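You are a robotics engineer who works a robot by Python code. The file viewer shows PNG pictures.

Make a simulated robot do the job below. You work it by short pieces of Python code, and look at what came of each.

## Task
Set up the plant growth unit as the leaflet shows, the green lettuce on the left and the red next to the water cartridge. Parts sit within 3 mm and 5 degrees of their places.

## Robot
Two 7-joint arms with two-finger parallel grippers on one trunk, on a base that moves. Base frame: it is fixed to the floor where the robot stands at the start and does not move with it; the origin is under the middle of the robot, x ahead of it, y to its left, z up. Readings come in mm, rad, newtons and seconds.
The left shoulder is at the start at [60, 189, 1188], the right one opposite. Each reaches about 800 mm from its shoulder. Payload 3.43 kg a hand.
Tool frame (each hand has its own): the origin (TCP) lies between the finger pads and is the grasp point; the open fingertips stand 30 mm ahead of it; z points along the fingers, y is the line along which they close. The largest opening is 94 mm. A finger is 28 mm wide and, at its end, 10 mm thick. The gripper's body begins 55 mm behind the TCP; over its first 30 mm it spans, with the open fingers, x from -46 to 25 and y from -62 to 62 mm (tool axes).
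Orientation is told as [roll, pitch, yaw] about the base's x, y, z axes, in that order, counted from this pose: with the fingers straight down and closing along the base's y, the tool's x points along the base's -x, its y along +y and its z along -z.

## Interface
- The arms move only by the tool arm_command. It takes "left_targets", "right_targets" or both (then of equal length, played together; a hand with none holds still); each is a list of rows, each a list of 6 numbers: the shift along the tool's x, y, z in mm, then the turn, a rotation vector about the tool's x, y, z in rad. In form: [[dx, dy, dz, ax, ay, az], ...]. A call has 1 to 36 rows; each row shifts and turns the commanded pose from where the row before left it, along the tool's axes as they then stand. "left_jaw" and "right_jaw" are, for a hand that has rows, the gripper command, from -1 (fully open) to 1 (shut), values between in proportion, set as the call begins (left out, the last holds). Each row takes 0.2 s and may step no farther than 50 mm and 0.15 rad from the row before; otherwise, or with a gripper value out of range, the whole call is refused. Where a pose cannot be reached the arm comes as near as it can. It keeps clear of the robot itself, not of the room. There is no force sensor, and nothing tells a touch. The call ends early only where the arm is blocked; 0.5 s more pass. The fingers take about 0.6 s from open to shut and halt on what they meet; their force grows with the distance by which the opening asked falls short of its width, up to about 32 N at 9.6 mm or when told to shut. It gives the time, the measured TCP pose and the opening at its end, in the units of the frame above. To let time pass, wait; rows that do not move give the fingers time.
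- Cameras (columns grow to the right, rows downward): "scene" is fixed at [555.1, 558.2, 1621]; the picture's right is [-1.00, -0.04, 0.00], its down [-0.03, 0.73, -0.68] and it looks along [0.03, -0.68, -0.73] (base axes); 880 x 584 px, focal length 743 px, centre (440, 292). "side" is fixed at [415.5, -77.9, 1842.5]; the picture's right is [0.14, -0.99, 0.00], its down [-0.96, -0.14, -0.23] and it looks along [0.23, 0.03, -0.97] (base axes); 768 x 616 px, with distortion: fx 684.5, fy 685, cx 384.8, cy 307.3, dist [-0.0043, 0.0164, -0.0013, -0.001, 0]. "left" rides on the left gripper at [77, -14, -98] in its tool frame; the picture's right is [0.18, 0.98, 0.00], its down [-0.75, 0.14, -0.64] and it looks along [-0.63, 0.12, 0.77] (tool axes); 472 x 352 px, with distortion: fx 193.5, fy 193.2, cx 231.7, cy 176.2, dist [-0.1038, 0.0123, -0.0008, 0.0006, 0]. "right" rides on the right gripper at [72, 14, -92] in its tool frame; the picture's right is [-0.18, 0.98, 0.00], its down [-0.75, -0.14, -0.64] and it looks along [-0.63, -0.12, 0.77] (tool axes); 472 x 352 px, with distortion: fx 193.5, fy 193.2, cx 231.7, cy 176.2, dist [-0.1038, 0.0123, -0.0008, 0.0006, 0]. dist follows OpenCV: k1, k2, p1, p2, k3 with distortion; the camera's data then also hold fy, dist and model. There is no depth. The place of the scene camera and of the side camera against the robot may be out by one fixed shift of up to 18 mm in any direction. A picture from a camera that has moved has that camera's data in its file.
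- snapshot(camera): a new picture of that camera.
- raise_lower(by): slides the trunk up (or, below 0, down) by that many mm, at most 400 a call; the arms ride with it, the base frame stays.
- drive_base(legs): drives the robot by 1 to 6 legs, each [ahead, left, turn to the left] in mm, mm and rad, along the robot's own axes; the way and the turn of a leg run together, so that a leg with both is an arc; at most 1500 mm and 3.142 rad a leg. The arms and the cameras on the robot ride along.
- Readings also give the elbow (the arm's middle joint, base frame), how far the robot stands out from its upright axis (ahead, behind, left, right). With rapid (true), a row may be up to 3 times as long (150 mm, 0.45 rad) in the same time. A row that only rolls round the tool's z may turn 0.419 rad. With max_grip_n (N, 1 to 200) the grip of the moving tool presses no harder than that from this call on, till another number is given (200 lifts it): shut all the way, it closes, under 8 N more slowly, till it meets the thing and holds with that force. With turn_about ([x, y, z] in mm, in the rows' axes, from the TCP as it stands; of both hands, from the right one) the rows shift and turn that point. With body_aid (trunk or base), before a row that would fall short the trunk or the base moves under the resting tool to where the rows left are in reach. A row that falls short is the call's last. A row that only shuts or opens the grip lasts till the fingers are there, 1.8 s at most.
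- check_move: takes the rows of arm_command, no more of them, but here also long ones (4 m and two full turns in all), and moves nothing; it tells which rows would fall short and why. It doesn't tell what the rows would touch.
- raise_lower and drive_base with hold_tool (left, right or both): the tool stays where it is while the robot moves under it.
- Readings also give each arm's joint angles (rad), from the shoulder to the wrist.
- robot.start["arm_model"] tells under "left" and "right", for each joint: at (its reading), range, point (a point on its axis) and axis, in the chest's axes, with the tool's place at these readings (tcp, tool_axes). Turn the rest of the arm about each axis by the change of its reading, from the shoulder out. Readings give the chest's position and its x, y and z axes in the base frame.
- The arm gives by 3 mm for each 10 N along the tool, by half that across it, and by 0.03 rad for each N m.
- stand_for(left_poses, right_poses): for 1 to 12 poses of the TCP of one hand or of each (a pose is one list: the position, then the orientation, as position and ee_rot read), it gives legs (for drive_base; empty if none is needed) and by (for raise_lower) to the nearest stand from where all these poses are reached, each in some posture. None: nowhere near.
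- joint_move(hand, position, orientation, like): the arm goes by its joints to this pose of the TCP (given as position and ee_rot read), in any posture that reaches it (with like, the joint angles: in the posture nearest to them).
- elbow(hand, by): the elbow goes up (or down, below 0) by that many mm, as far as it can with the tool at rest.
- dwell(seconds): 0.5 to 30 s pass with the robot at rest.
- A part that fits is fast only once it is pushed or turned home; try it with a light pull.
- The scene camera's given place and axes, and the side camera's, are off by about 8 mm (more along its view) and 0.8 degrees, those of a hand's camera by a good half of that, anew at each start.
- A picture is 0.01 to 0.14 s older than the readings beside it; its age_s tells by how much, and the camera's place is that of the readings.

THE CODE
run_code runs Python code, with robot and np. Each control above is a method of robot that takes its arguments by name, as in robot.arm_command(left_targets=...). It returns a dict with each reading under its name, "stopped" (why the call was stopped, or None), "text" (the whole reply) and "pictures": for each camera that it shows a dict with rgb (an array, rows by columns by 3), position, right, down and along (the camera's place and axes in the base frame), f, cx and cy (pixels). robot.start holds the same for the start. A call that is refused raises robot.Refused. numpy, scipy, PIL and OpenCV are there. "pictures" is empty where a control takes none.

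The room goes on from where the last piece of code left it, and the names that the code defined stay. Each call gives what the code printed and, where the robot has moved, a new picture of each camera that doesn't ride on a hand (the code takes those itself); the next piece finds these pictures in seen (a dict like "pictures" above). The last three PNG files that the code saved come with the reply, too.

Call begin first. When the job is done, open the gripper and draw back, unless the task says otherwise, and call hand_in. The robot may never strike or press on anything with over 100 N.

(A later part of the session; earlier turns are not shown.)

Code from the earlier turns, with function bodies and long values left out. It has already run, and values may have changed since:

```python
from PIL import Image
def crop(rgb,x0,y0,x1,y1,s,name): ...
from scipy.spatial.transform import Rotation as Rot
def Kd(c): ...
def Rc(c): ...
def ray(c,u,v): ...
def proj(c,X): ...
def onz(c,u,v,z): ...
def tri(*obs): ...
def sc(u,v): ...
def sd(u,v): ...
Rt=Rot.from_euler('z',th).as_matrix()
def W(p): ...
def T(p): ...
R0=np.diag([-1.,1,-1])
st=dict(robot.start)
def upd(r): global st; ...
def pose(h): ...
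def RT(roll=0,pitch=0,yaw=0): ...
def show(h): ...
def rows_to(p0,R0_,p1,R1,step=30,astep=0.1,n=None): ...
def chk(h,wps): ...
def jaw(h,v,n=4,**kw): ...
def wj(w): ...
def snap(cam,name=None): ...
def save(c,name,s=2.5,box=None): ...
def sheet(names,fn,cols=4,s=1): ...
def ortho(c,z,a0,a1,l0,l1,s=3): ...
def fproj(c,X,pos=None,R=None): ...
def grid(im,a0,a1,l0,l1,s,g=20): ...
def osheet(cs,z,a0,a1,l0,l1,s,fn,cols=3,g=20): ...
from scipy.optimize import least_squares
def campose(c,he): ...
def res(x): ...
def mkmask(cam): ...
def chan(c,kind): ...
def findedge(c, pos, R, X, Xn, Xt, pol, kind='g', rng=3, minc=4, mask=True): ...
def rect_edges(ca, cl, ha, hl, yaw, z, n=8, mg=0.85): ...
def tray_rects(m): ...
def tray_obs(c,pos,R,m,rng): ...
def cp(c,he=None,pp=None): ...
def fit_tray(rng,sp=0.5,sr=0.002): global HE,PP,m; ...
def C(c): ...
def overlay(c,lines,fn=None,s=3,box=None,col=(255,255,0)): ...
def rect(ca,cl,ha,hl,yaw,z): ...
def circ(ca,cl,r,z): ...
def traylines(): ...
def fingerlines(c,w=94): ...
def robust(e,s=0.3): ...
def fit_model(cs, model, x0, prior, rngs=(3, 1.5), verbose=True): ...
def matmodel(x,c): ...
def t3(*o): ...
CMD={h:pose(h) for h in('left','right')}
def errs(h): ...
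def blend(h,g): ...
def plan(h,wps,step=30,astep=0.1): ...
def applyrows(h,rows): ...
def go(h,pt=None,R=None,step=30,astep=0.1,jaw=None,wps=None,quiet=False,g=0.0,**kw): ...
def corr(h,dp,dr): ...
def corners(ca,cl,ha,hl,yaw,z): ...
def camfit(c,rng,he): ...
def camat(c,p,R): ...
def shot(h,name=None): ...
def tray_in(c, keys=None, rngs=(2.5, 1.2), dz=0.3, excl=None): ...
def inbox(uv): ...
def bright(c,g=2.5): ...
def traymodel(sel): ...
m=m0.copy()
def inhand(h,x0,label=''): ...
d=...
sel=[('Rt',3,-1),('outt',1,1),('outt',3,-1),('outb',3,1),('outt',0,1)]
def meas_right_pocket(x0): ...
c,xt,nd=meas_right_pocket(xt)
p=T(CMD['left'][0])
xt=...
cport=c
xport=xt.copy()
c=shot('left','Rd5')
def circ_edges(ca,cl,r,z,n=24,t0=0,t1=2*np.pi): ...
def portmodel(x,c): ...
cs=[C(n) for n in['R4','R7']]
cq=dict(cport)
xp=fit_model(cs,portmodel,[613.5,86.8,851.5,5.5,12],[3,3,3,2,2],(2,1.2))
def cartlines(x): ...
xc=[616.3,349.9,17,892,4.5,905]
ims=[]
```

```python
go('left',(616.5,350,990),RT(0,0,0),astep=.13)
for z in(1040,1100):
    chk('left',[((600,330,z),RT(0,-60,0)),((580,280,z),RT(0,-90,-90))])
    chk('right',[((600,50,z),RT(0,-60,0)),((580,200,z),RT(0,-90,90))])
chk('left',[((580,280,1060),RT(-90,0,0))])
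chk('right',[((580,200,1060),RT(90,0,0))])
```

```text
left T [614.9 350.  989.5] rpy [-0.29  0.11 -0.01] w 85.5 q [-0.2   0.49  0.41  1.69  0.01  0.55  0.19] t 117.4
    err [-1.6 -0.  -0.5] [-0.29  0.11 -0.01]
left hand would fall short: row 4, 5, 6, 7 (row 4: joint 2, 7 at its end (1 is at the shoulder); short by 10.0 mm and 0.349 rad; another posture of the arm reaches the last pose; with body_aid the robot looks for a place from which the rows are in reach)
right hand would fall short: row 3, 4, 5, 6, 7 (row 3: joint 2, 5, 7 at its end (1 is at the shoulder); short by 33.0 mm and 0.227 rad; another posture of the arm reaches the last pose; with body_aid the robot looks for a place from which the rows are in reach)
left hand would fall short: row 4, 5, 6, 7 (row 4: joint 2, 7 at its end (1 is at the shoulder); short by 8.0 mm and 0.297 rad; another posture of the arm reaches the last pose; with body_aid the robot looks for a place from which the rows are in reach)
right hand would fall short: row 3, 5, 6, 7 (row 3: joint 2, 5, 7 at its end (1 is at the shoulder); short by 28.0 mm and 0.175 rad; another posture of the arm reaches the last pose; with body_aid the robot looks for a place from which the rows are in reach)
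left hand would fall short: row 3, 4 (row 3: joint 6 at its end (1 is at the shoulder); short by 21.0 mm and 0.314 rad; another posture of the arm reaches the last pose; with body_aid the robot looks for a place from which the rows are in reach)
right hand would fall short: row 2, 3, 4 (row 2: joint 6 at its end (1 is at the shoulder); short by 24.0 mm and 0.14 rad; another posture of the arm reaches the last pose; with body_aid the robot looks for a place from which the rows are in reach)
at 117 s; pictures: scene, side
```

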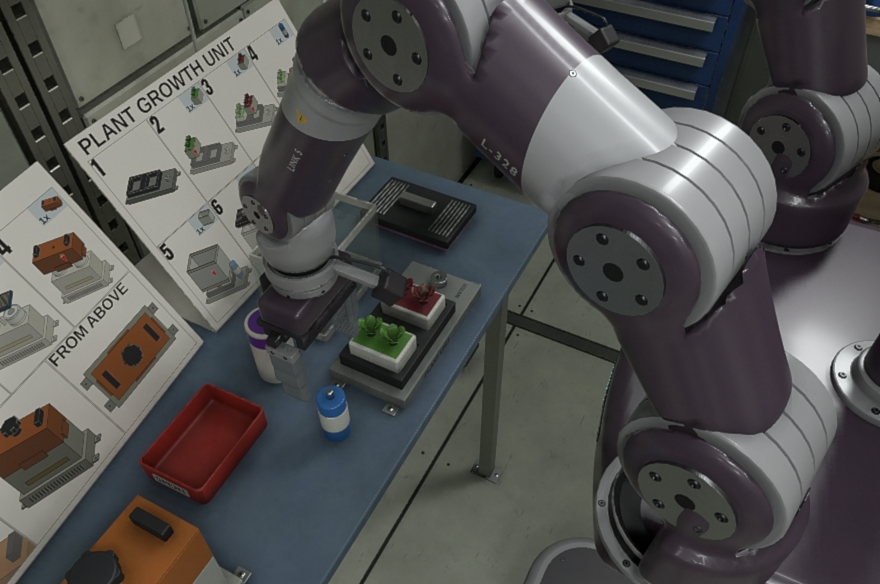

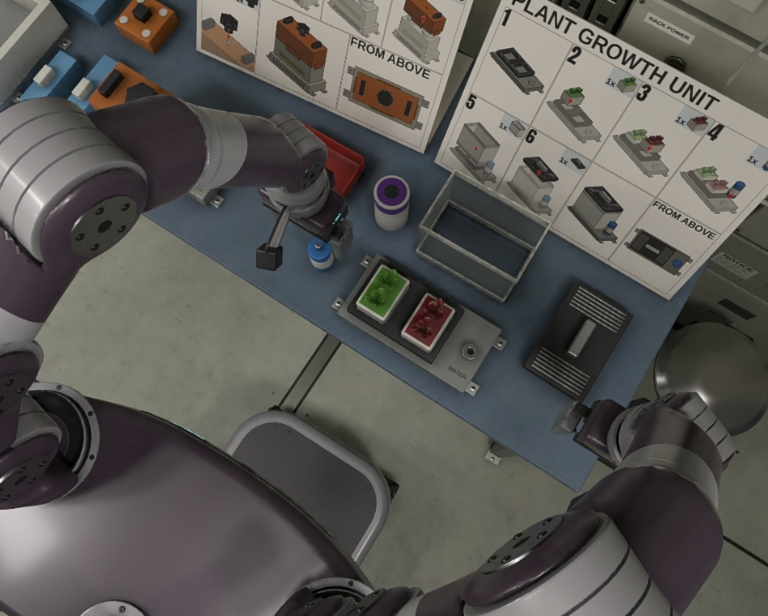

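```python
AM=robot.start['arm_model']
def fk(h,q,full=False):
    a=AM[h];R=np.eye(3);t=np.zeros(3);P=[]
    for i in range(7):
        ax=np.array(a['axis'][i]);ax=ax/np.linalg.norm(ax);pt=np.array(a['point'][i]);P.append(R@pt+t)
        Ri=Rot.from_rotvec(ax*(q[i]-a['at'][i])).as_matrix()
        t=t+R@(pt-Ri@pt);R=R@Ri
    cp_=np.array(st['chest position']);ca=np.array(st['chest axes']).T
    p=cp_+ca@(R@a['tcp']+t);Rw=ca@R@np.array(a['tool_axes']).T
    if full:return p,Rw,np.array([cp_+ca@x for x in P])
    return p,Rw
for h in('left','right'):
    p,R=fk(h,st[h+'_joint angles']);print(p-pose(h)[0],Rot.from_matrix(R.T@pose(h)[1]).as_rotvec())
def ik(h,pt,R,q0):
    rg=np.array(AM[h]['range']);q0=np.array(q0,float)
    def f(q):
        p,Rw=fk(h,q);return np.r_[(p-W(pt))/100,Rot.from_matrix(Rw.T@R).as_rotvec(),(q-q0)*.01]
    s=least_squares(f,np.clip(q0,rg[:,0]+.06,rg[:,1]-.06),bounds=(rg[:,0]+.05,rg[:,1]-.05));return s.x,np.linalg.norm(s.fun[:6])
def Rtool(z,x):
    z=np.array(z,float);x=np.array(x,float);z/=np.linalg.norm(z);x-=z*(x@z);x/=np.linalg.norm(x);return Rt@np.stack([x,np.cross(z,x),z],1)
for nm,xx in(('camdown',(0,0,-1)),('camback',(-1,0,0)),('camup',(0,0,1)),('camfwd',(1,0,0))):
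    for h,l,sg in(('left',280,-1),('right',200,1)):
        for q5 in(-1.3,1.3):
            q,e=ik(h,(600,l,1080),Rtool((0,sg,0),xx),[0,.4,.3,1.6,q5,-1.4,0])
            if e<.01:print(nm,h,q.round(2),round(e,4))
```

```text
[ 1.662  0.957 -4.301] [-0.     0.     0.002]
[ 0.445  0.124 -3.785] [-0.     0.001 -0.   ]
camdown left [ 0.14  0.74  0.47  1.66 -1.72 -1.61  0.26] 0.0001
camdown left [ 0.14  0.74  0.48  1.66 -1.71 -1.61  0.27] 0.0003
camdown right [ 0.16  0.74  0.47  1.67 -1.72 -1.61  0.26] 0.0001
camdown right [ 0.16  0.73  0.48  1.66 -1.72 -1.61  0.26] 0.0003
camback left [ 0.14  0.82  0.33  1.75 -1.72 -1.61  1.81] 0.0002
camback left [ 0.14  0.81  0.33  1.75 -1.72 -1.61  1.81] 0.0004
camback right [ 0.16  0.81  0.33  1.76 -1.72 -1.61  1.8 ] 0.0002
camback right [ 0.16  0.81  0.34  1.76 -1.72 -1.61  1.81] 0.0004
camup left [ 0.14  0.48  0.97  1.28 -1.71 -1.63 -2.74] 0.0003
camup right [ 0.16  0.48  0.98  1.29 -1.71 -1.63 -2.75] 0.0003
camfwd left [ 0.14  0.64  0.67  1.52 -1.71 -1.62 -1.26] 0.0002
camfwd left [ 0.14  0.62  0.69  1.5  -1.71 -1.62 -1.25] 0.0003
camfwd right [ 0.16  0.63  0.68  1.52 -1.72 -1.62 -1.26] 0.0002
camfwd right [ 0.16  0.62  0.7   1.51 -1.72 -1.62 -1.26] 0.0003
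at 117 s; pictures: none, as the robot has not moved
```

```python
def cyl_sil(c,A,u,r,s0,s1,n=8):
    # silhouette lines of cylinder with axis point A, unit dir u (world)
    v=c['position']-A;v=v-u*(v@u);D=np.linalg.norm(v);v/=D;w=np.cross(u,v);ca=r/D;sa=np.sqrt(1-ca*ca);out=[]
    for sg in(1,-1):
        nn=ca*v+sg*sa*w;X=A+np.linspace(s0,s1,n)[:,None]*u+r*nn;out.append((X,X+nn,X+u))
    return out
def cyl_ring(c,A,u,r,s,n=10,span=1.0):
    v=c['position']-A;v=v-u*(v@u);v/=np.linalg.norm(v);w=np.cross(u,v);t=np.linspace(-span,span,n)[:,None]
    X=A+s*u+r*(np.cos(t)*v+np.sin(t)*w);return X,X+u,X-np.sin(t)*v+np.cos(t)*w
def cartstand(x,c):
    A=W((x[0],x[1],820));u=np.array([0,0,1.])
    o=[(*e,-1,'r',10) for e in cyl_sil(c,A,u,x[2],x[3]+3,x[4]-3)]
    o+=[(*cyl_ring(c,A,u,x[2],x[3]),1,'r',10),(*cyl_ring(c,A,u,x[2],x[4]),-1,'r',10)]
    return o
xs=fit_model([C(n) for n in['L14','L15','L17','R2','R5','R11','L10','L13','R8']],cartstand,[616.3,349.9,17,22,52],[3,3,1,8,8],(3,2,1.2))
go('left',(616.3,350,945),jaw=wj(62),step=15)
c=shot('left','C1')
x=fit_model([c],cartstand,xs,[3,3,.01,.3,.3],(2.5,1.2))
overlay(c,cartlines([x[0],x[1],17,892,4.5,904.5])+[circ(x[0],x[1],17,820+x[3]),circ(x[0],x[1],17,820+x[4])]+fingerlines(c,62),'a.png',5,(130,20,360,230))
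```

```text
n 292 mad px 0.19 [616.463 349.601  17.368  25.771  56.487]
left T [614.5 350.8 943.4] rpy [-0.23 -0.29 -0.07] w 62.5 q [-0.21  0.59  0.43  1.67  0.01  0.44  0.19] t 118.6
    err [-1.8  0.8 -1.6] [-0.23 -0.29 -0.07]
n 34 mad px 0.14 [618.221 350.867  17.368  25.552  56.816]
at 119 s; pictures: scene, side, a.png
```

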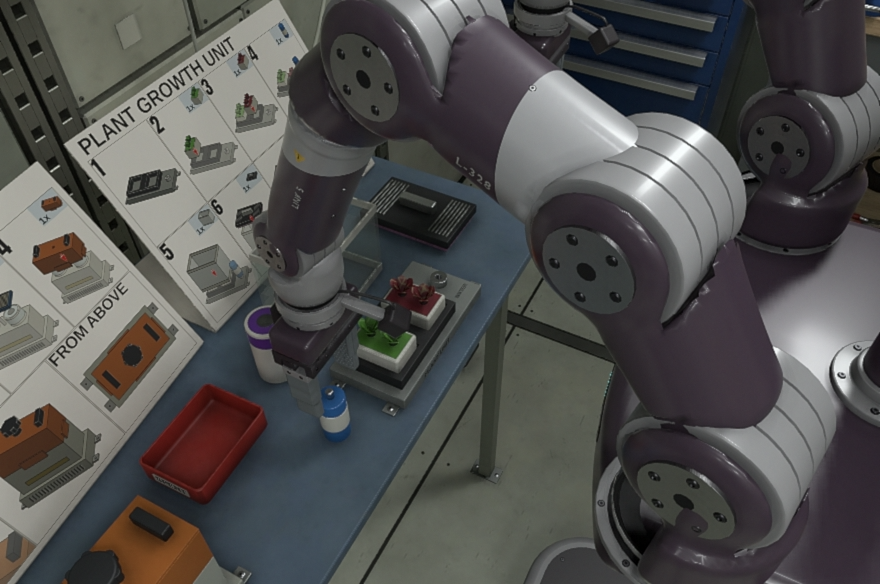

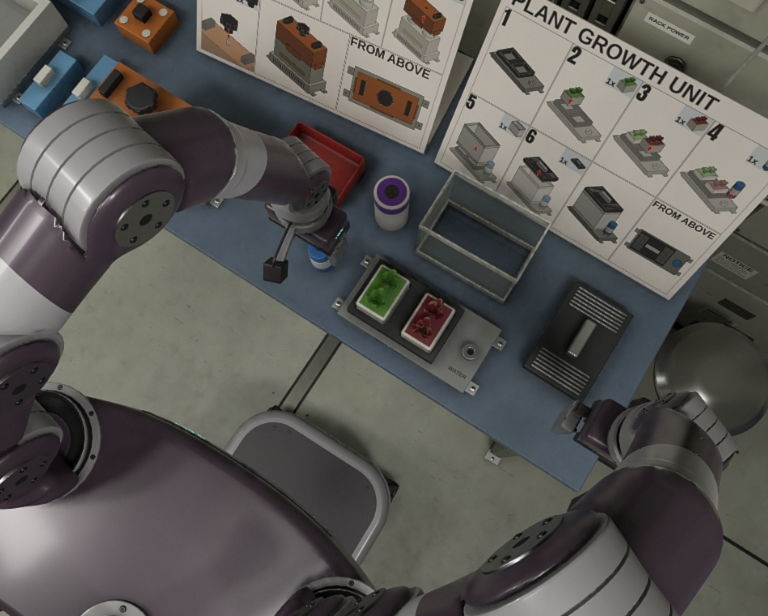

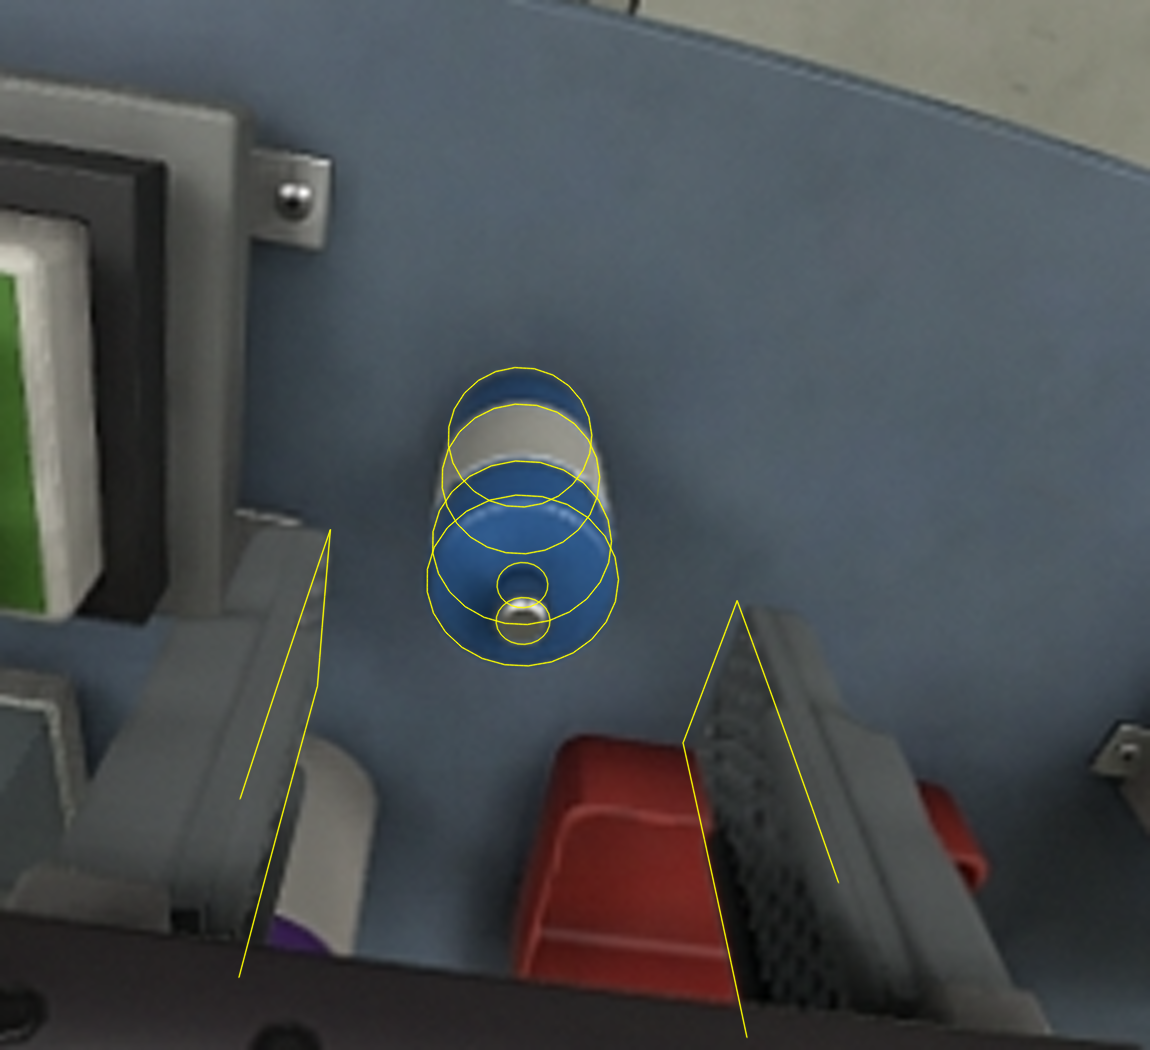

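```python
go('left',wps=[((618,350.3,930),RT(0.2,0.2,0)),((618,350.3,895),None)],step=10)
c=shot('left','C2');x=fit_model([c],cartstand,x,[3,3,.01,.3,.3],(2.5,1.2))
jaw('left',1,6,max_grip_n=20)
go('left',(618,350.3,1000),step=20)
c=shot('left','C3')
p=T(CMD['left'][0])
def cartheld(sgn):
    # x: dx,dy,dz of the flat end in tool frame, tilt x, tilt y ; sgn=-1: nozzle toward the hand
    def f(x,c):
        p,R=c.get('holder',c['tool']);u=R@np.array([x[3],x[4],sgn]);u/=np.linalg.norm(u);A=p+R@x[:3]
        o=[(*e,-1,'r',10) for e in cyl_sil(c,A,u,17.37,28.5,53.5)]
        o+=[(*cyl_ring(c,A,u,17.37,25.77),1,'r',10),(*cyl_ring(c,A,u,17.37,56.49),-1,'r',10)]
        return o
    return f
def cartl(x,sgn,holder):
    p,R=holder;u=R@np.array([x[3],x[4],sgn]);u/=np.linalg.norm(u);A=p+R@x[:3];v=np.cross(u,R[:,0]);v/=np.linalg.norm(v);w=np.cross(u,v)
    t=np.linspace(0,2*np.pi,25)[:,None]
    return [A+s*u+r*(np.cos(t)*v+np.sin(t)*w) for s,r in((0,17),(25.77,17.37),(56.49,17.37),(72,17),(84.5,4.5))]
c['mask']=False
xl=fit_model([c],cartheld(-1),[0,.6,75,0,0],[2,1,1,.01,.005],(2.5,1.2))
overlay(c,cartl(xl,-1,c['tool']),'a.png',5,(130,20,360,230))
```

```text
left T [617.6 349.9 894.9] rpy [0.29 0.11 0.11] w 62.5 q [-0.21  0.72  0.46  1.59 -0.01  0.37  0.21] t 120.1
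    err [-0.4 -0.4 -0.1] [ 0.09 -0.09  0.11]
n 34 mad px 0.09 [617.719 350.936  17.368  25.559  56.697]
left T [617.4 351.  896.3] rpy [0.17 0.23 0.11] w 33.8 q [-0.21  0.72  0.46  1.59 -0.    0.37  0.21] t 122.5
left T [ 615.9  352.  1000.6] rpy [0.17 0.23 0.11] w 33.8 q [-0.2   0.48  0.38  1.7  -0.    0.58  0.2 ] t 124.2
    err [-2.1  1.7  0.6] [-0.03  0.03  0.11]
n 28 mad px 0.1 [ 0.525  0.724 74.923 -0.001 -0.   ]
at 124 s; pictures: scene, side, a.png
```

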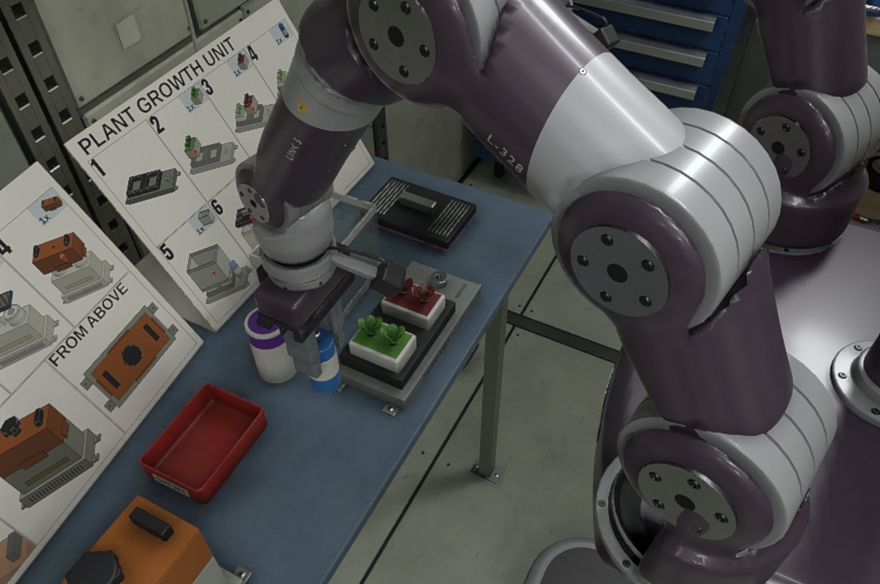

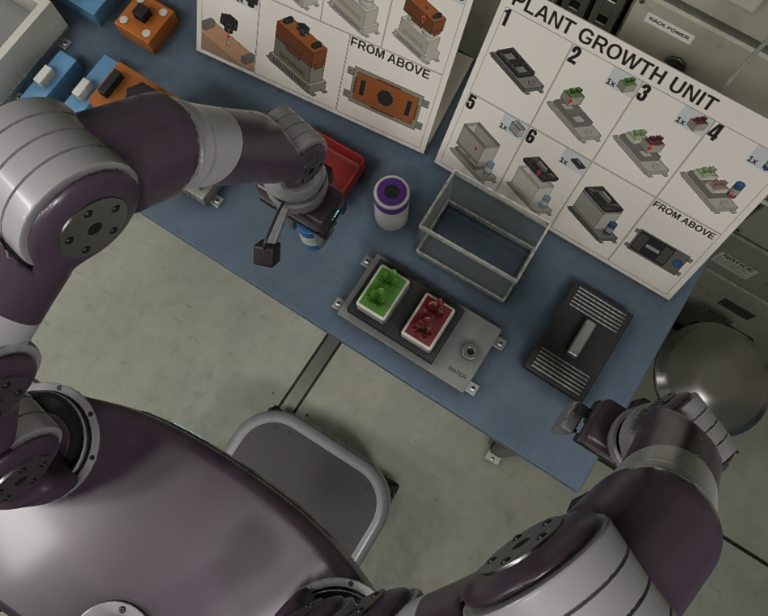

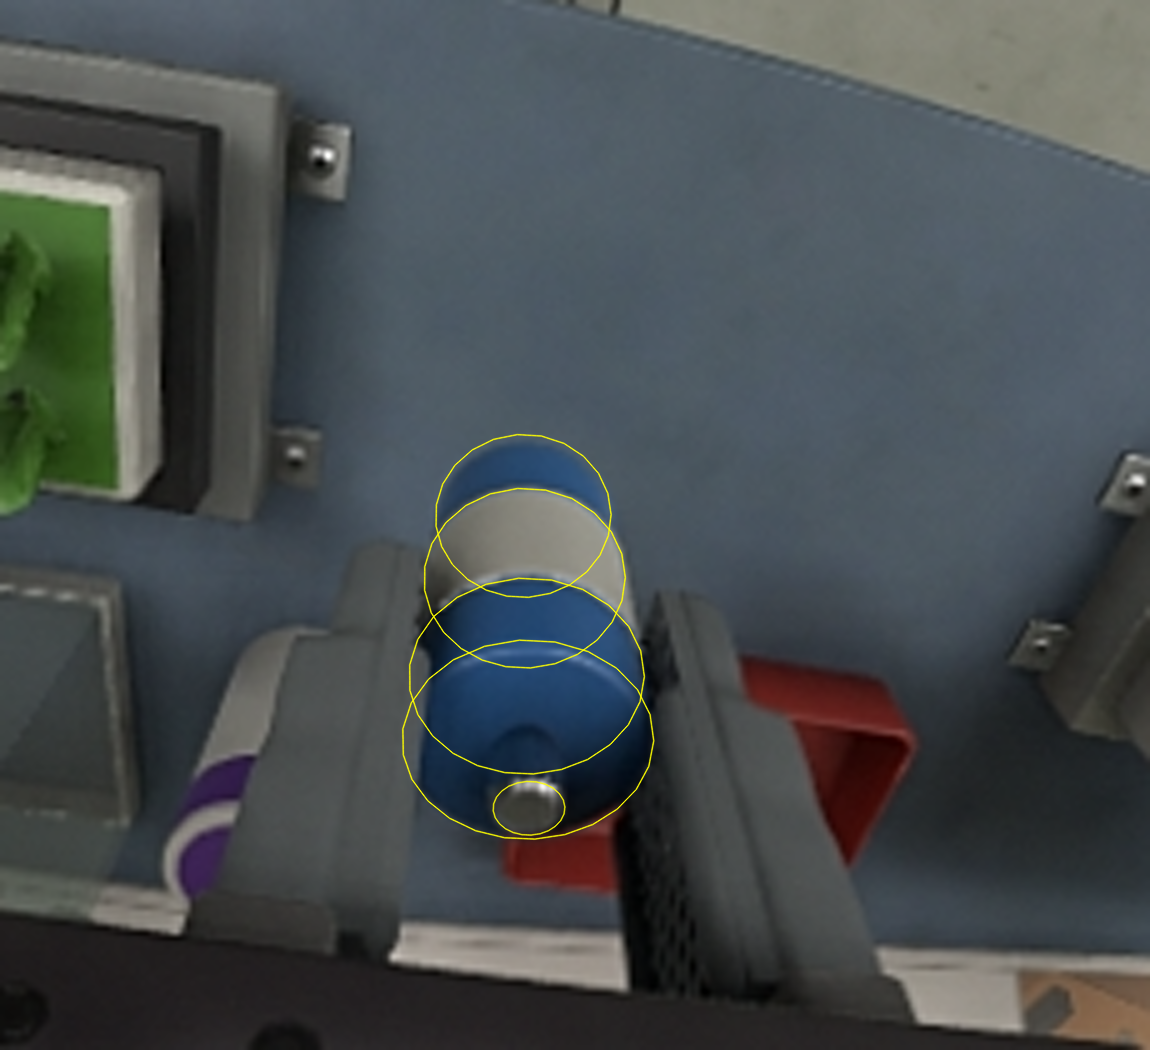

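```python
RL=Rtool((0,-1,0),(0,0,-1));RR=Rtool((0,1,0),(0,0,-1))
go('left',(600,380,1080),RT(0,-10,0))
def preview(h,q1):
    q0=np.array(st[h+'_joint angles'])
    for s in np.linspace(0,1,7):
        p,R,Pj=fk(h,q0+s*(q1-q0),True);print('  tcp',T(p).round(),'tip',T(p+75*R[:,2]).round(),'cam',T(p+R@[100,0,-100]).round(),'wrist',T(Pj[5]).round())
qL,e=ik('left',(600,290,1110),RL,[.14,.7,.45,1.66,-1.72,-1.61,.26]);print(qL,e);preview('left',qL)
qR,e=ik('right',(600,120,1110),RR,[.14,.7,.45,1.66,-1.72,-1.61,.26]);print(qR,e);preview('right',qR)
```

```text
left T [ 599.2  380.  1079.5] rpy [-0.06 -9.97 -0.01] w 33.8 q [-0.15  0.17  0.38  1.92 -0.04  0.51  0.18] t 125.2
    err [-0.8 -0.  -0.5] [-0.06  0.03 -0.02]
[ 0.169  0.664  0.448  1.703 -1.736 -1.628  0.32 ] 7.995055865153285e-06
  tcp [ 598.  382. 1075.] tip [ 611.  382. 1002.] cam [ 482.  382. 1157.] wrist [ 562.  382. 1277.]
  tcp [ 671.  400. 1070.] tip [ 705.  401. 1004.] cam [ 538.  420. 1114.] wrist [ 576.  399. 1252.]
  tcp [ 722.  388. 1074.] tip [ 772.  378. 1018.] cam [ 591.  441. 1083.] wrist [ 588.  417. 1226.]
  tcp [ 741.  353. 1079.] tip [ 794.  323. 1035.] cam [ 632.  441. 1058.] wrist [ 596.  436. 1198.]
  tcp [ 721.  314. 1084.] tip [ 765.  262. 1052.] cam [ 649.  426. 1036.] wrist [ 601.  455. 1169.]
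  tcp [ 669.  288. 1092.] tip [ 694.  219. 1075.] cam [ 638.  404. 1019.] wrist [ 602.  475. 1140.]
  tcp [ 600.  290. 1110.] tip [ 600.  215. 1110.] cam [ 600.  390. 1010.] wrist [ 600.  495. 1110.]
[ 0.363  0.702  0.422  1.643 -1.905 -1.698  0.352] 2.4067159427163977e-05
  tcp [ 559.  -96. 1046.] tip [559. -96. 971.] cam [ 459.  -95. 1146.] wrist [ 559.  -95. 1251.]
  tcp [ 630. -137. 1038.] tip [ 652. -152.  968.] cam [ 506. -137. 1106.] wrist [ 570.  -95. 1229.]
  tcp [ 702. -125. 1046.] tip [ 747. -136.  987.] cam [ 567. -155. 1076.] wrist [ 579.  -95. 1207.]
  tcp [ 746.  -64. 1058.] tip [ 805.  -54. 1012.] cam [ 626. -138. 1051.] wrist [ 587.  -94. 1184.]
  tcp [ 741.   19. 1071.] tip [ 795.   59. 1038.] cam [ 659.  -89. 1031.] wrist [ 593.  -91. 1160.]
  tcp [ 685.   90. 1086.] tip [ 717.  156. 1068.] cam [ 650.  -27. 1015.] wrist [ 597.  -89. 1135.]
  tcp [ 600.  120. 1110.] tip [ 600.  195. 1110.] cam [ 600.   20. 1010.] wrist [ 600.  -85. 1110.]
at 125 s; pictures: scene, side
```

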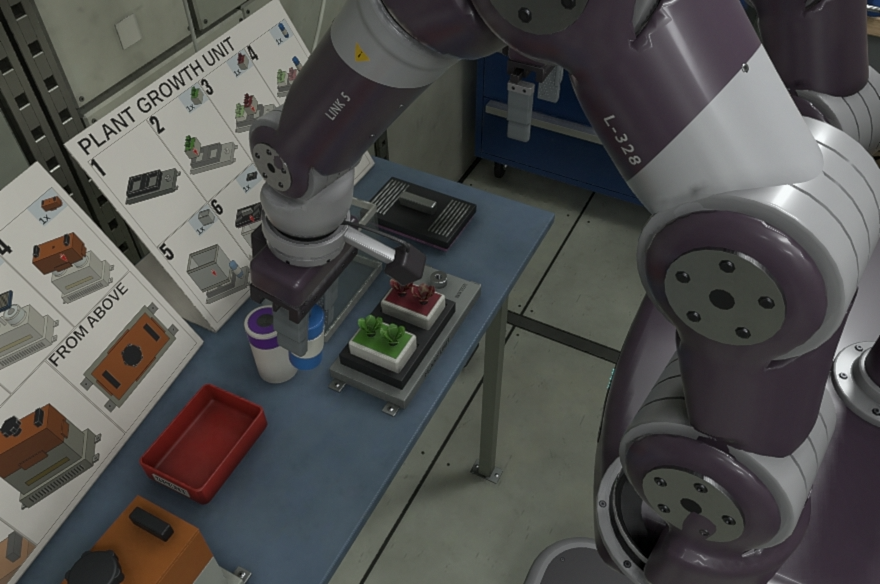

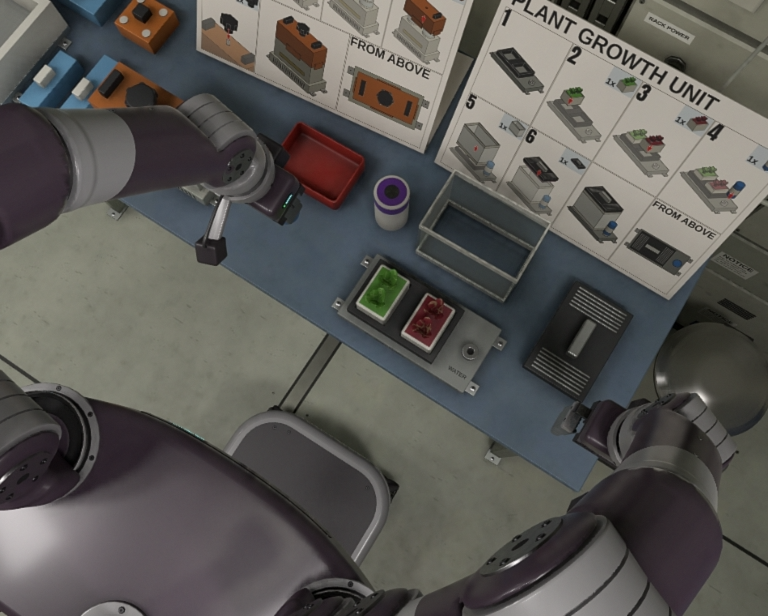

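```python
def jm(h,pt,R,like):
    e=Rot.from_matrix(R@R0.T).as_euler('xyz')
    r=upd(robot.joint_move(hand=h,position=[float(v) for v in W(pt)],orientation=[float(v) for v in e],like=[float(v) for v in like]))
    CMD[h]=(W(pt),R);show(h);er=errs(h);print('    err',er[0].round(1),np.degrees(er[1]).round(2));return r
import warnings;warnings.filterwarnings('ignore')
jm('left',(600,290,1110),RL,qL)
jm('right',(600,120,1110),RR,qR)
cl=shot('left','H1L');cr=shot('right','H1R');cl['mask']=False
x=fit_model([cl],cartheld(-1),xl,[2,1,1,.03,.005],(2.5,1.2))
overlay(cl,cartl(x,-1,cl['tool'])+fingerlines(cr),'a.png',3)
overlay(cr,cartl(x,-1,cl['tool'])+fingerlines(cl,34),'b.png',3)
```

```text
Traceback (most recent call last):
  File "code35", line 7, in <module>
    jm('left',(600,290,1110),RL,qL)
    ~~^^^^^^^^^^^^^^^^^^^^^^^^^^^^^
  File "code35", line 4, in jm
    r=upd(robot.joint_move(hand=h,position=[float(v) for v in W(pt)],orientation=[float(v) for v in e],like=[float(v) for v in like]))
          ~~~~~~~~~~~~~~~~^^^^^^^^^^^^^^^^^^^^^^^^^^^^^^^^^^^^^^^^^^^^^^^^^^^^^^^^^^^^^^^^^^^^^^^^^^^^^^^^^^^^^^^^^^^^^^^^^^^^^^^^^^^
Refused: it found no way there; nothing moved
at 125 s; pictures: scene, side
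```

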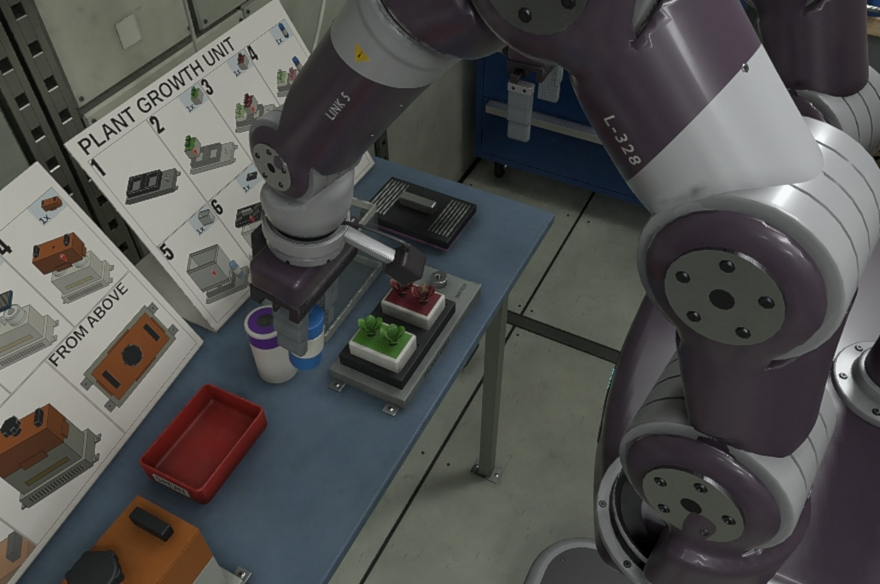

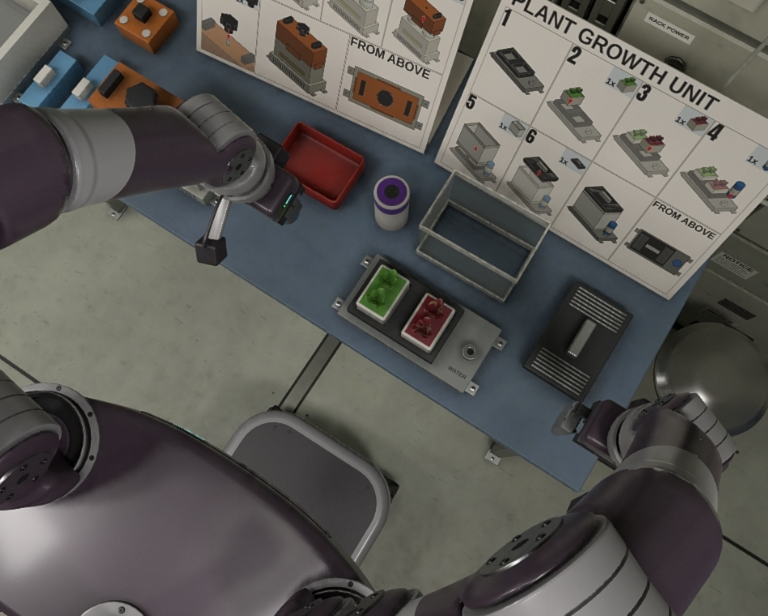

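```python
def jpath(h,qs,n=10):
    q0=np.array(st[h+'_joint angles']);p0,Rq=fk(h,q0);dp=CMD[h][0]-p0;wps=[]
    for q1 in qs:
        q1=np.array(q1)
        for s in np.linspace(0,1,n+1)[1:]:
            p,R=fk(h,q0+s*(q1-q0));wps.append((T(p+dp),R))
        q0=q1
    return wps
wl=jpath('left',[qL],16);chk('left',wl)
wr=jpath('right',[qR],16);chk('right',wr)
```

```text
every row is in reach
every row is in reach
at 125 s; pictures: scene, side
```

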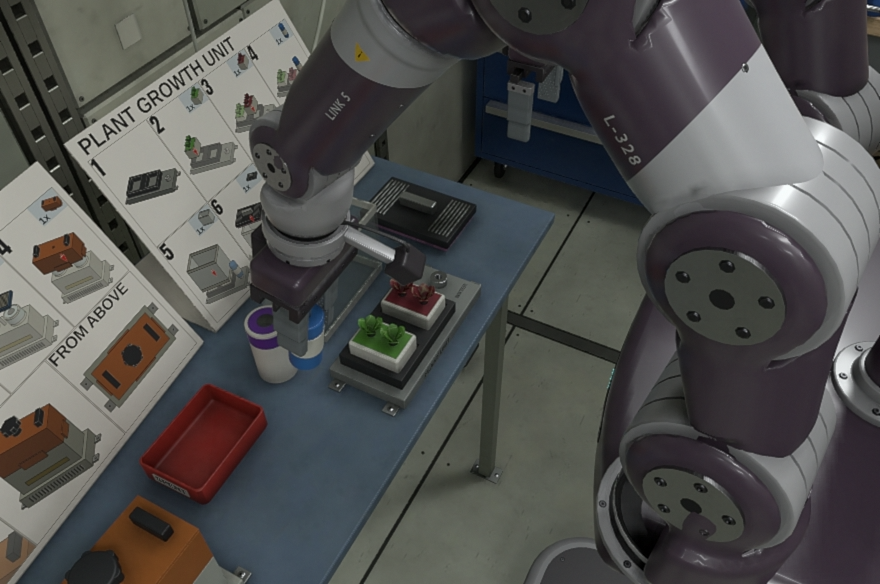

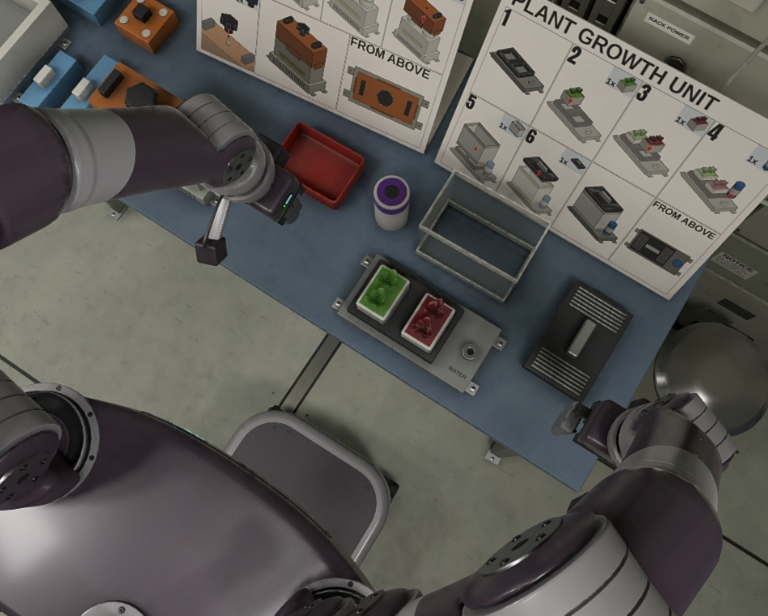

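```python
qLstart=np.array(st['left_joint angles']);qRstart=np.array(st['right_joint angles'])
PL0=CMD['left'];PR0=CMD['right']
go('left',wps=wl[:8],astep=.12)
if st['left_joint angles'][5]<0:
    go('left',wps=wl[8:]+[((600,290,1110),RL)],astep=.12)
```

```text
left T [ 744.3  353.1 1082.3] rpy [ 17.42 -52.2  -51.23] w 33.8 q [ 0.01  0.51  0.26  1.9  -0.86 -0.58  0.22] t 128.8
    err [ 1.3  1.3 -1. ] [0.01 0.24 0.05]
left T [ 600.7  291.4 1112.3] rpy [-86.63 -89.84  -3.16] w 33.8 q [ 0.17  0.74  0.3   1.8  -1.74 -1.62  0.3 ] t 132.6
    err [0.7 1.4 2.3] [0.01 0.16 0.21]
at 133 s; pictures: scene, side
```

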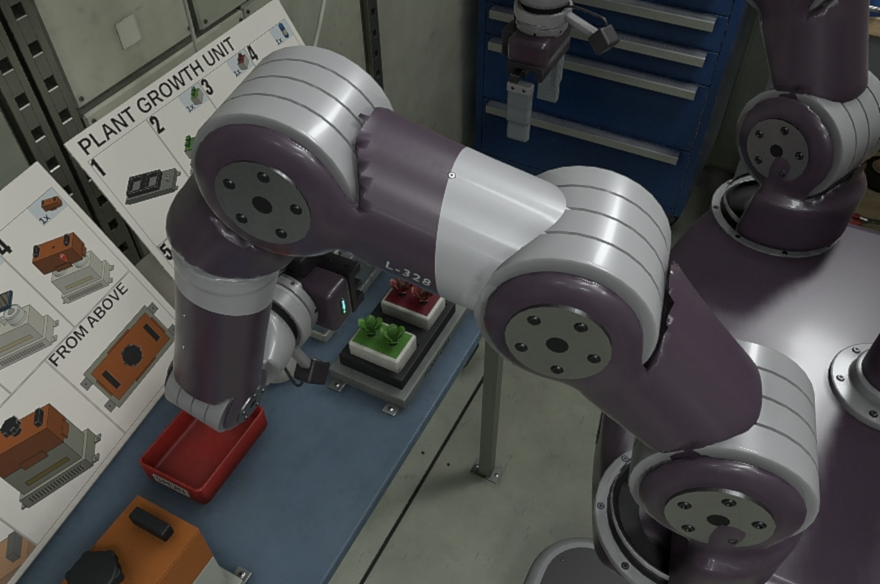

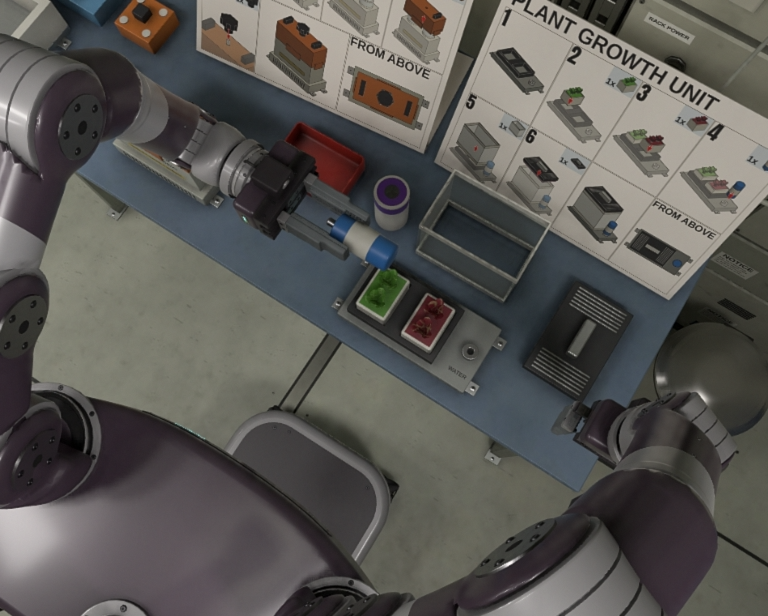

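```python
go('right',wps=wr[:8],astep=.12)
if st['right_joint angles'][5]<0:
    go('right',wps=wr[8:]+[((600,120,1110),RR)],astep=.12,g=.7)
cl=shot('left','H1L');cr=shot('right','H1R');cl['mask']=False
x=fit_model([cl],cartheld(-1),xl,[2,1,1,.03,.005],(2.5,1.2))
overlay(cl,cartl(x,-1,cl['tool'])+fingerlines(cr),'a.png',3)
overlay(cr,cartl(x,-1,cl['tool'])+fingerlines(cl,34),'b.png',3)
```

```text
right T [ 749.1  -66.3 1063.5] rpy [-33.17 -43.2   54.25] w 94.1 q [ 0.4  -0.08  1.54  0.77  1.4   0.45 -2.28] t 136.3
    err [ 2.9 -1.   2.2] [ 0.31 -0.1  -0.03]
n 27 mad px 0.06 [ 0.592  0.645 75.131  0.005 -0.001]
at 136 s; pictures: scene, side, a.png, b.png
```

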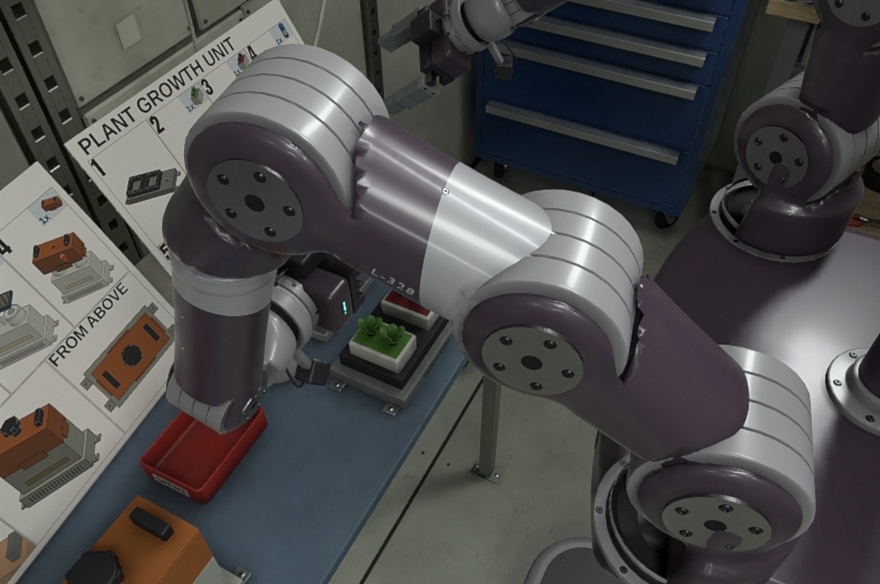

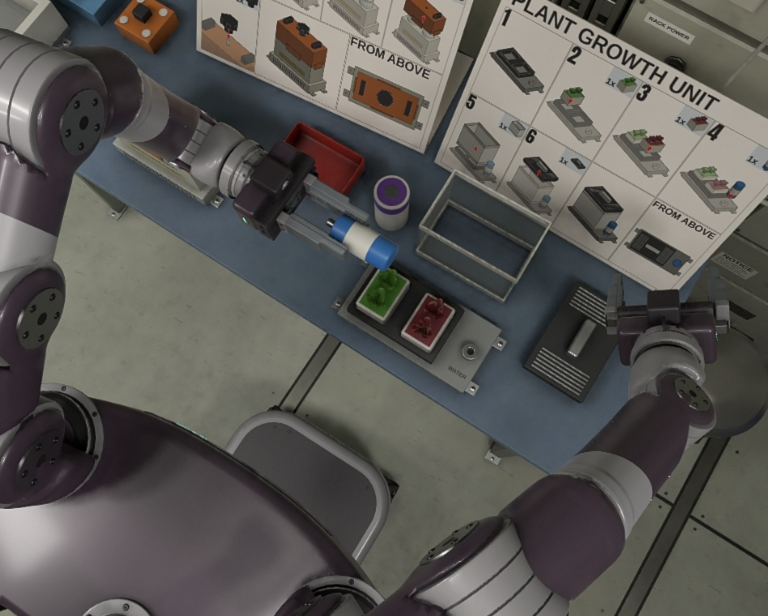

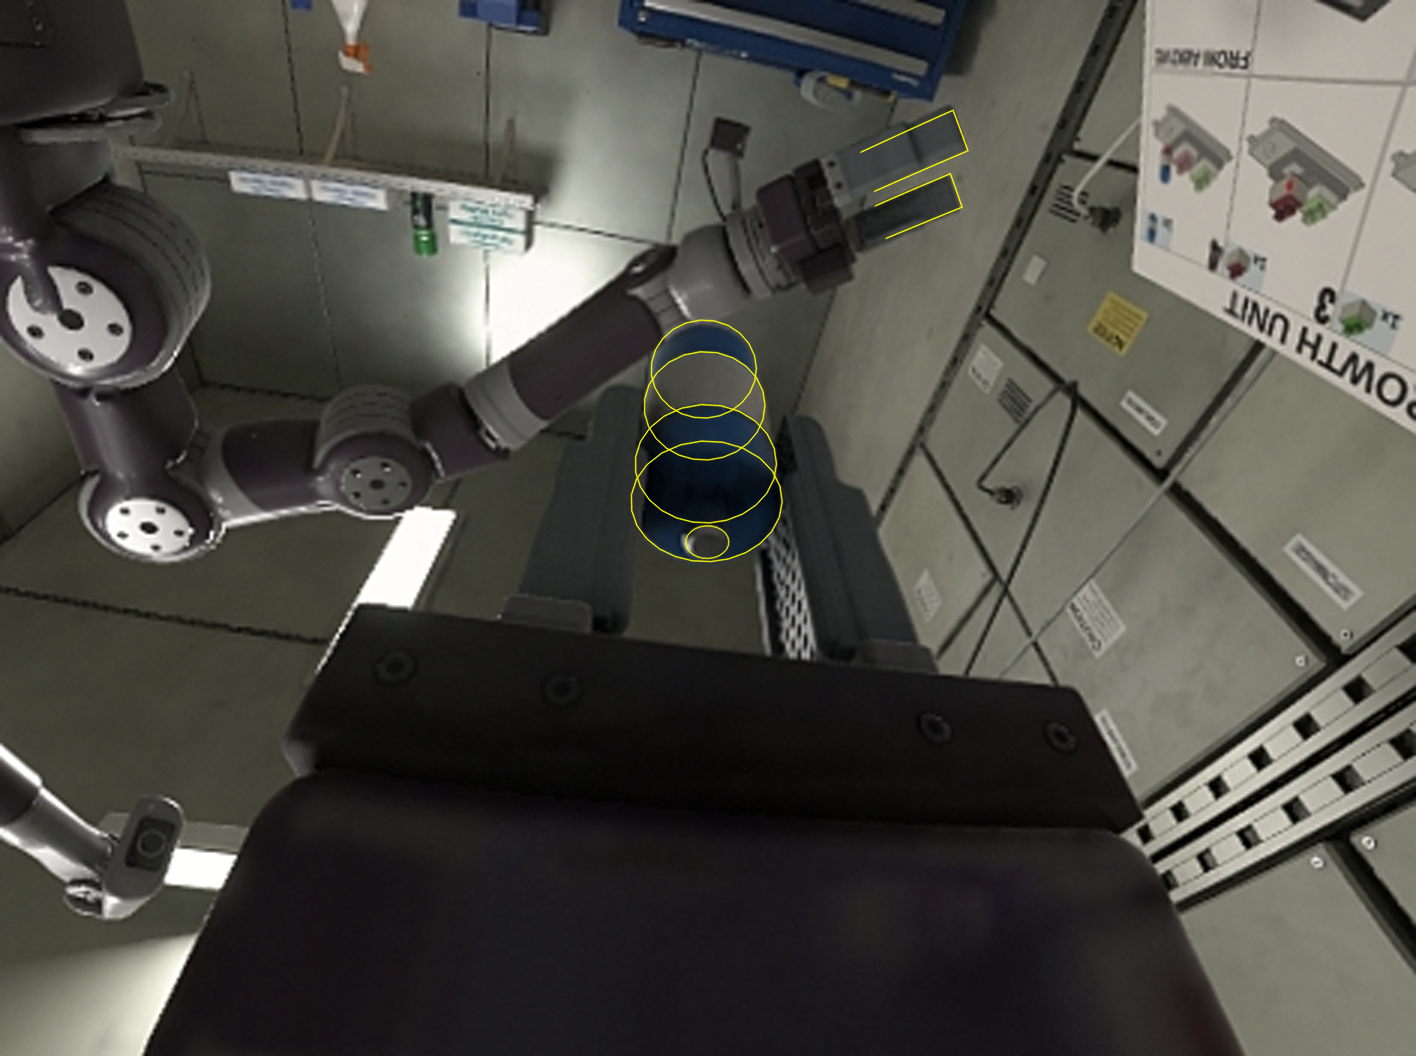

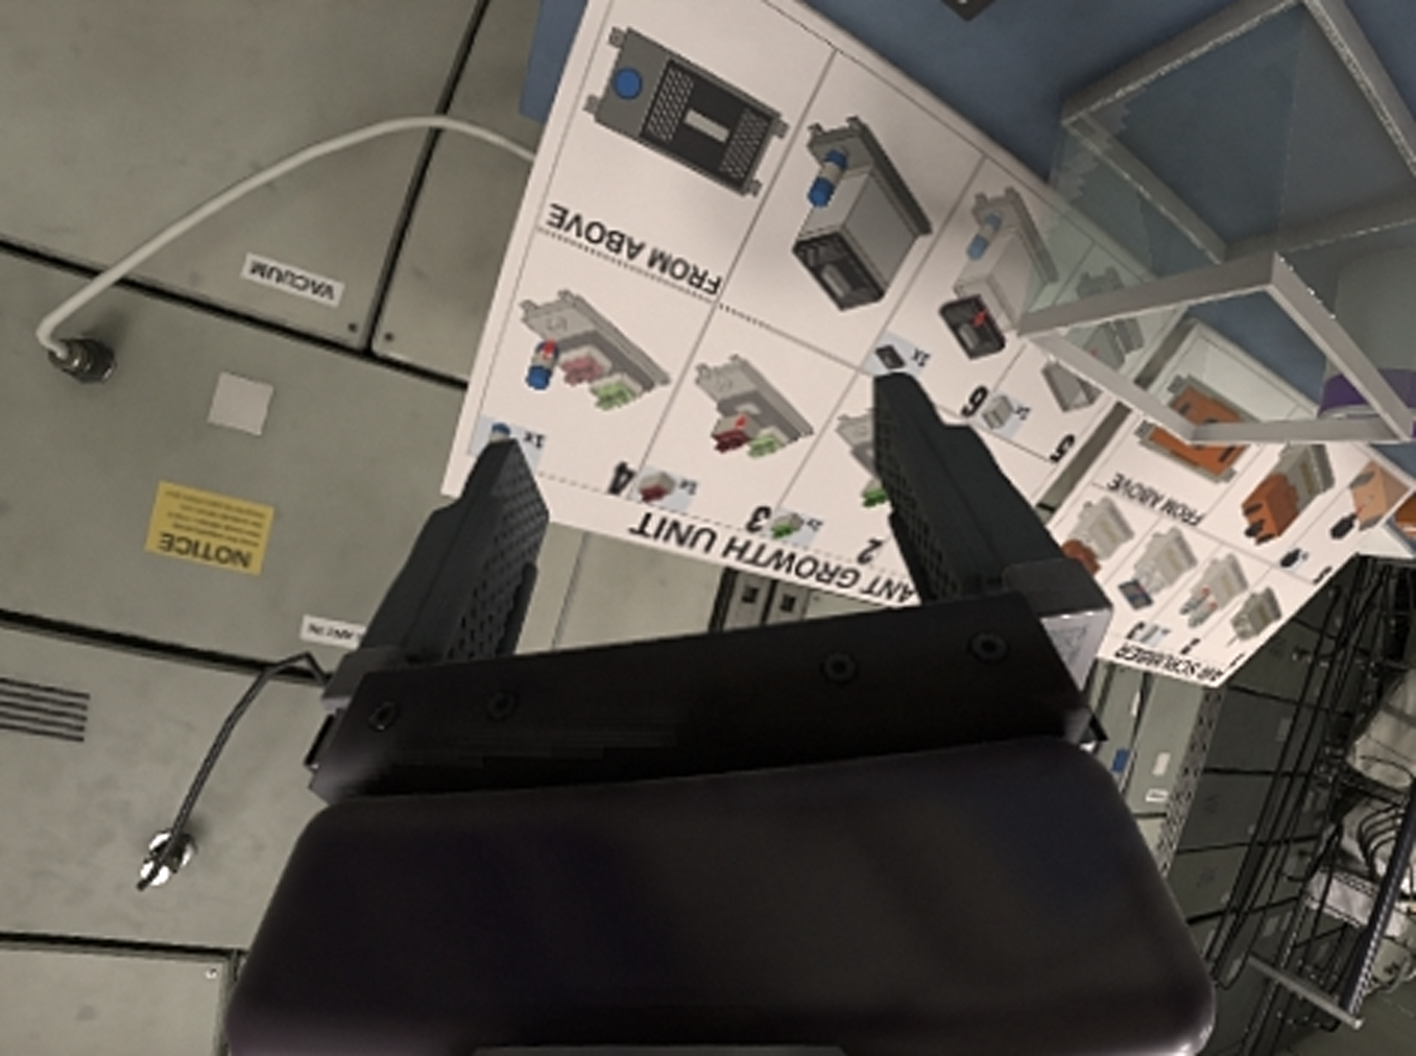

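```python
print(st['trunk travel left (down, up)'],st['chest position'])
pt,R=wr[8]
q1,e=ik('right',pt+[-20,0,30],R,qRstart+(qR-qRstart)*9/16);print(q1,e,pt)
preview('right',q1)
chk('right',wr[8:])
```

```text
[-760.0, 230.0] [256.3, 147.4, 1184.7]
[ 0.417  0.454  0.238  1.912 -1.171 -0.678  0.115] 4.360486768246215e-05 [ 750.557  -34.808 1065.986]
  tcp [ 748.  -66. 1060.] tip [ 806.  -55. 1014.] cam [ 627. -139. 1052.] wrist [ 588.  -95. 1185.]
  tcp [ 729. -107. 1038.] tip [ 778. -110.  982.] cam [ 601. -162. 1061.] wrist [ 593.  -98. 1191.]
  tcp [ 723. -145. 1043.] tip [ 769. -162.  987.] cam [ 590. -182. 1077.] wrist [ 595. -100. 1197.]
  tcp [ 732. -163. 1064.] tip [ 783. -185. 1014.] cam [ 597. -193. 1090.] wrist [ 593. -101. 1202.]
  tcp [ 748. -148. 1086.] tip [ 807. -165. 1043.] cam [ 614. -191. 1095.] wrist [ 589. -100. 1205.]
  tcp [ 754. -101. 1098.] tip [ 817. -103. 1058.] cam [ 629. -167. 1090.] wrist [ 580.  -97. 1208.]
  tcp [ 731.  -35. 1096.] tip [ 790.  -13. 1055.] cam [ 622. -124. 1076.] wrist [ 569.  -94. 1208.]
right hand would fall short: row 4, 5, 6, 7, 8 (row 4: joint 6 at its end (1 is at the shoulder); short by 28.0 mm and 0.157 rad; another posture of the arm reaches the last pose; with body_aid the robot looks for a place from which the rows are in reach)
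at 136 s; pictures: scene, side
```

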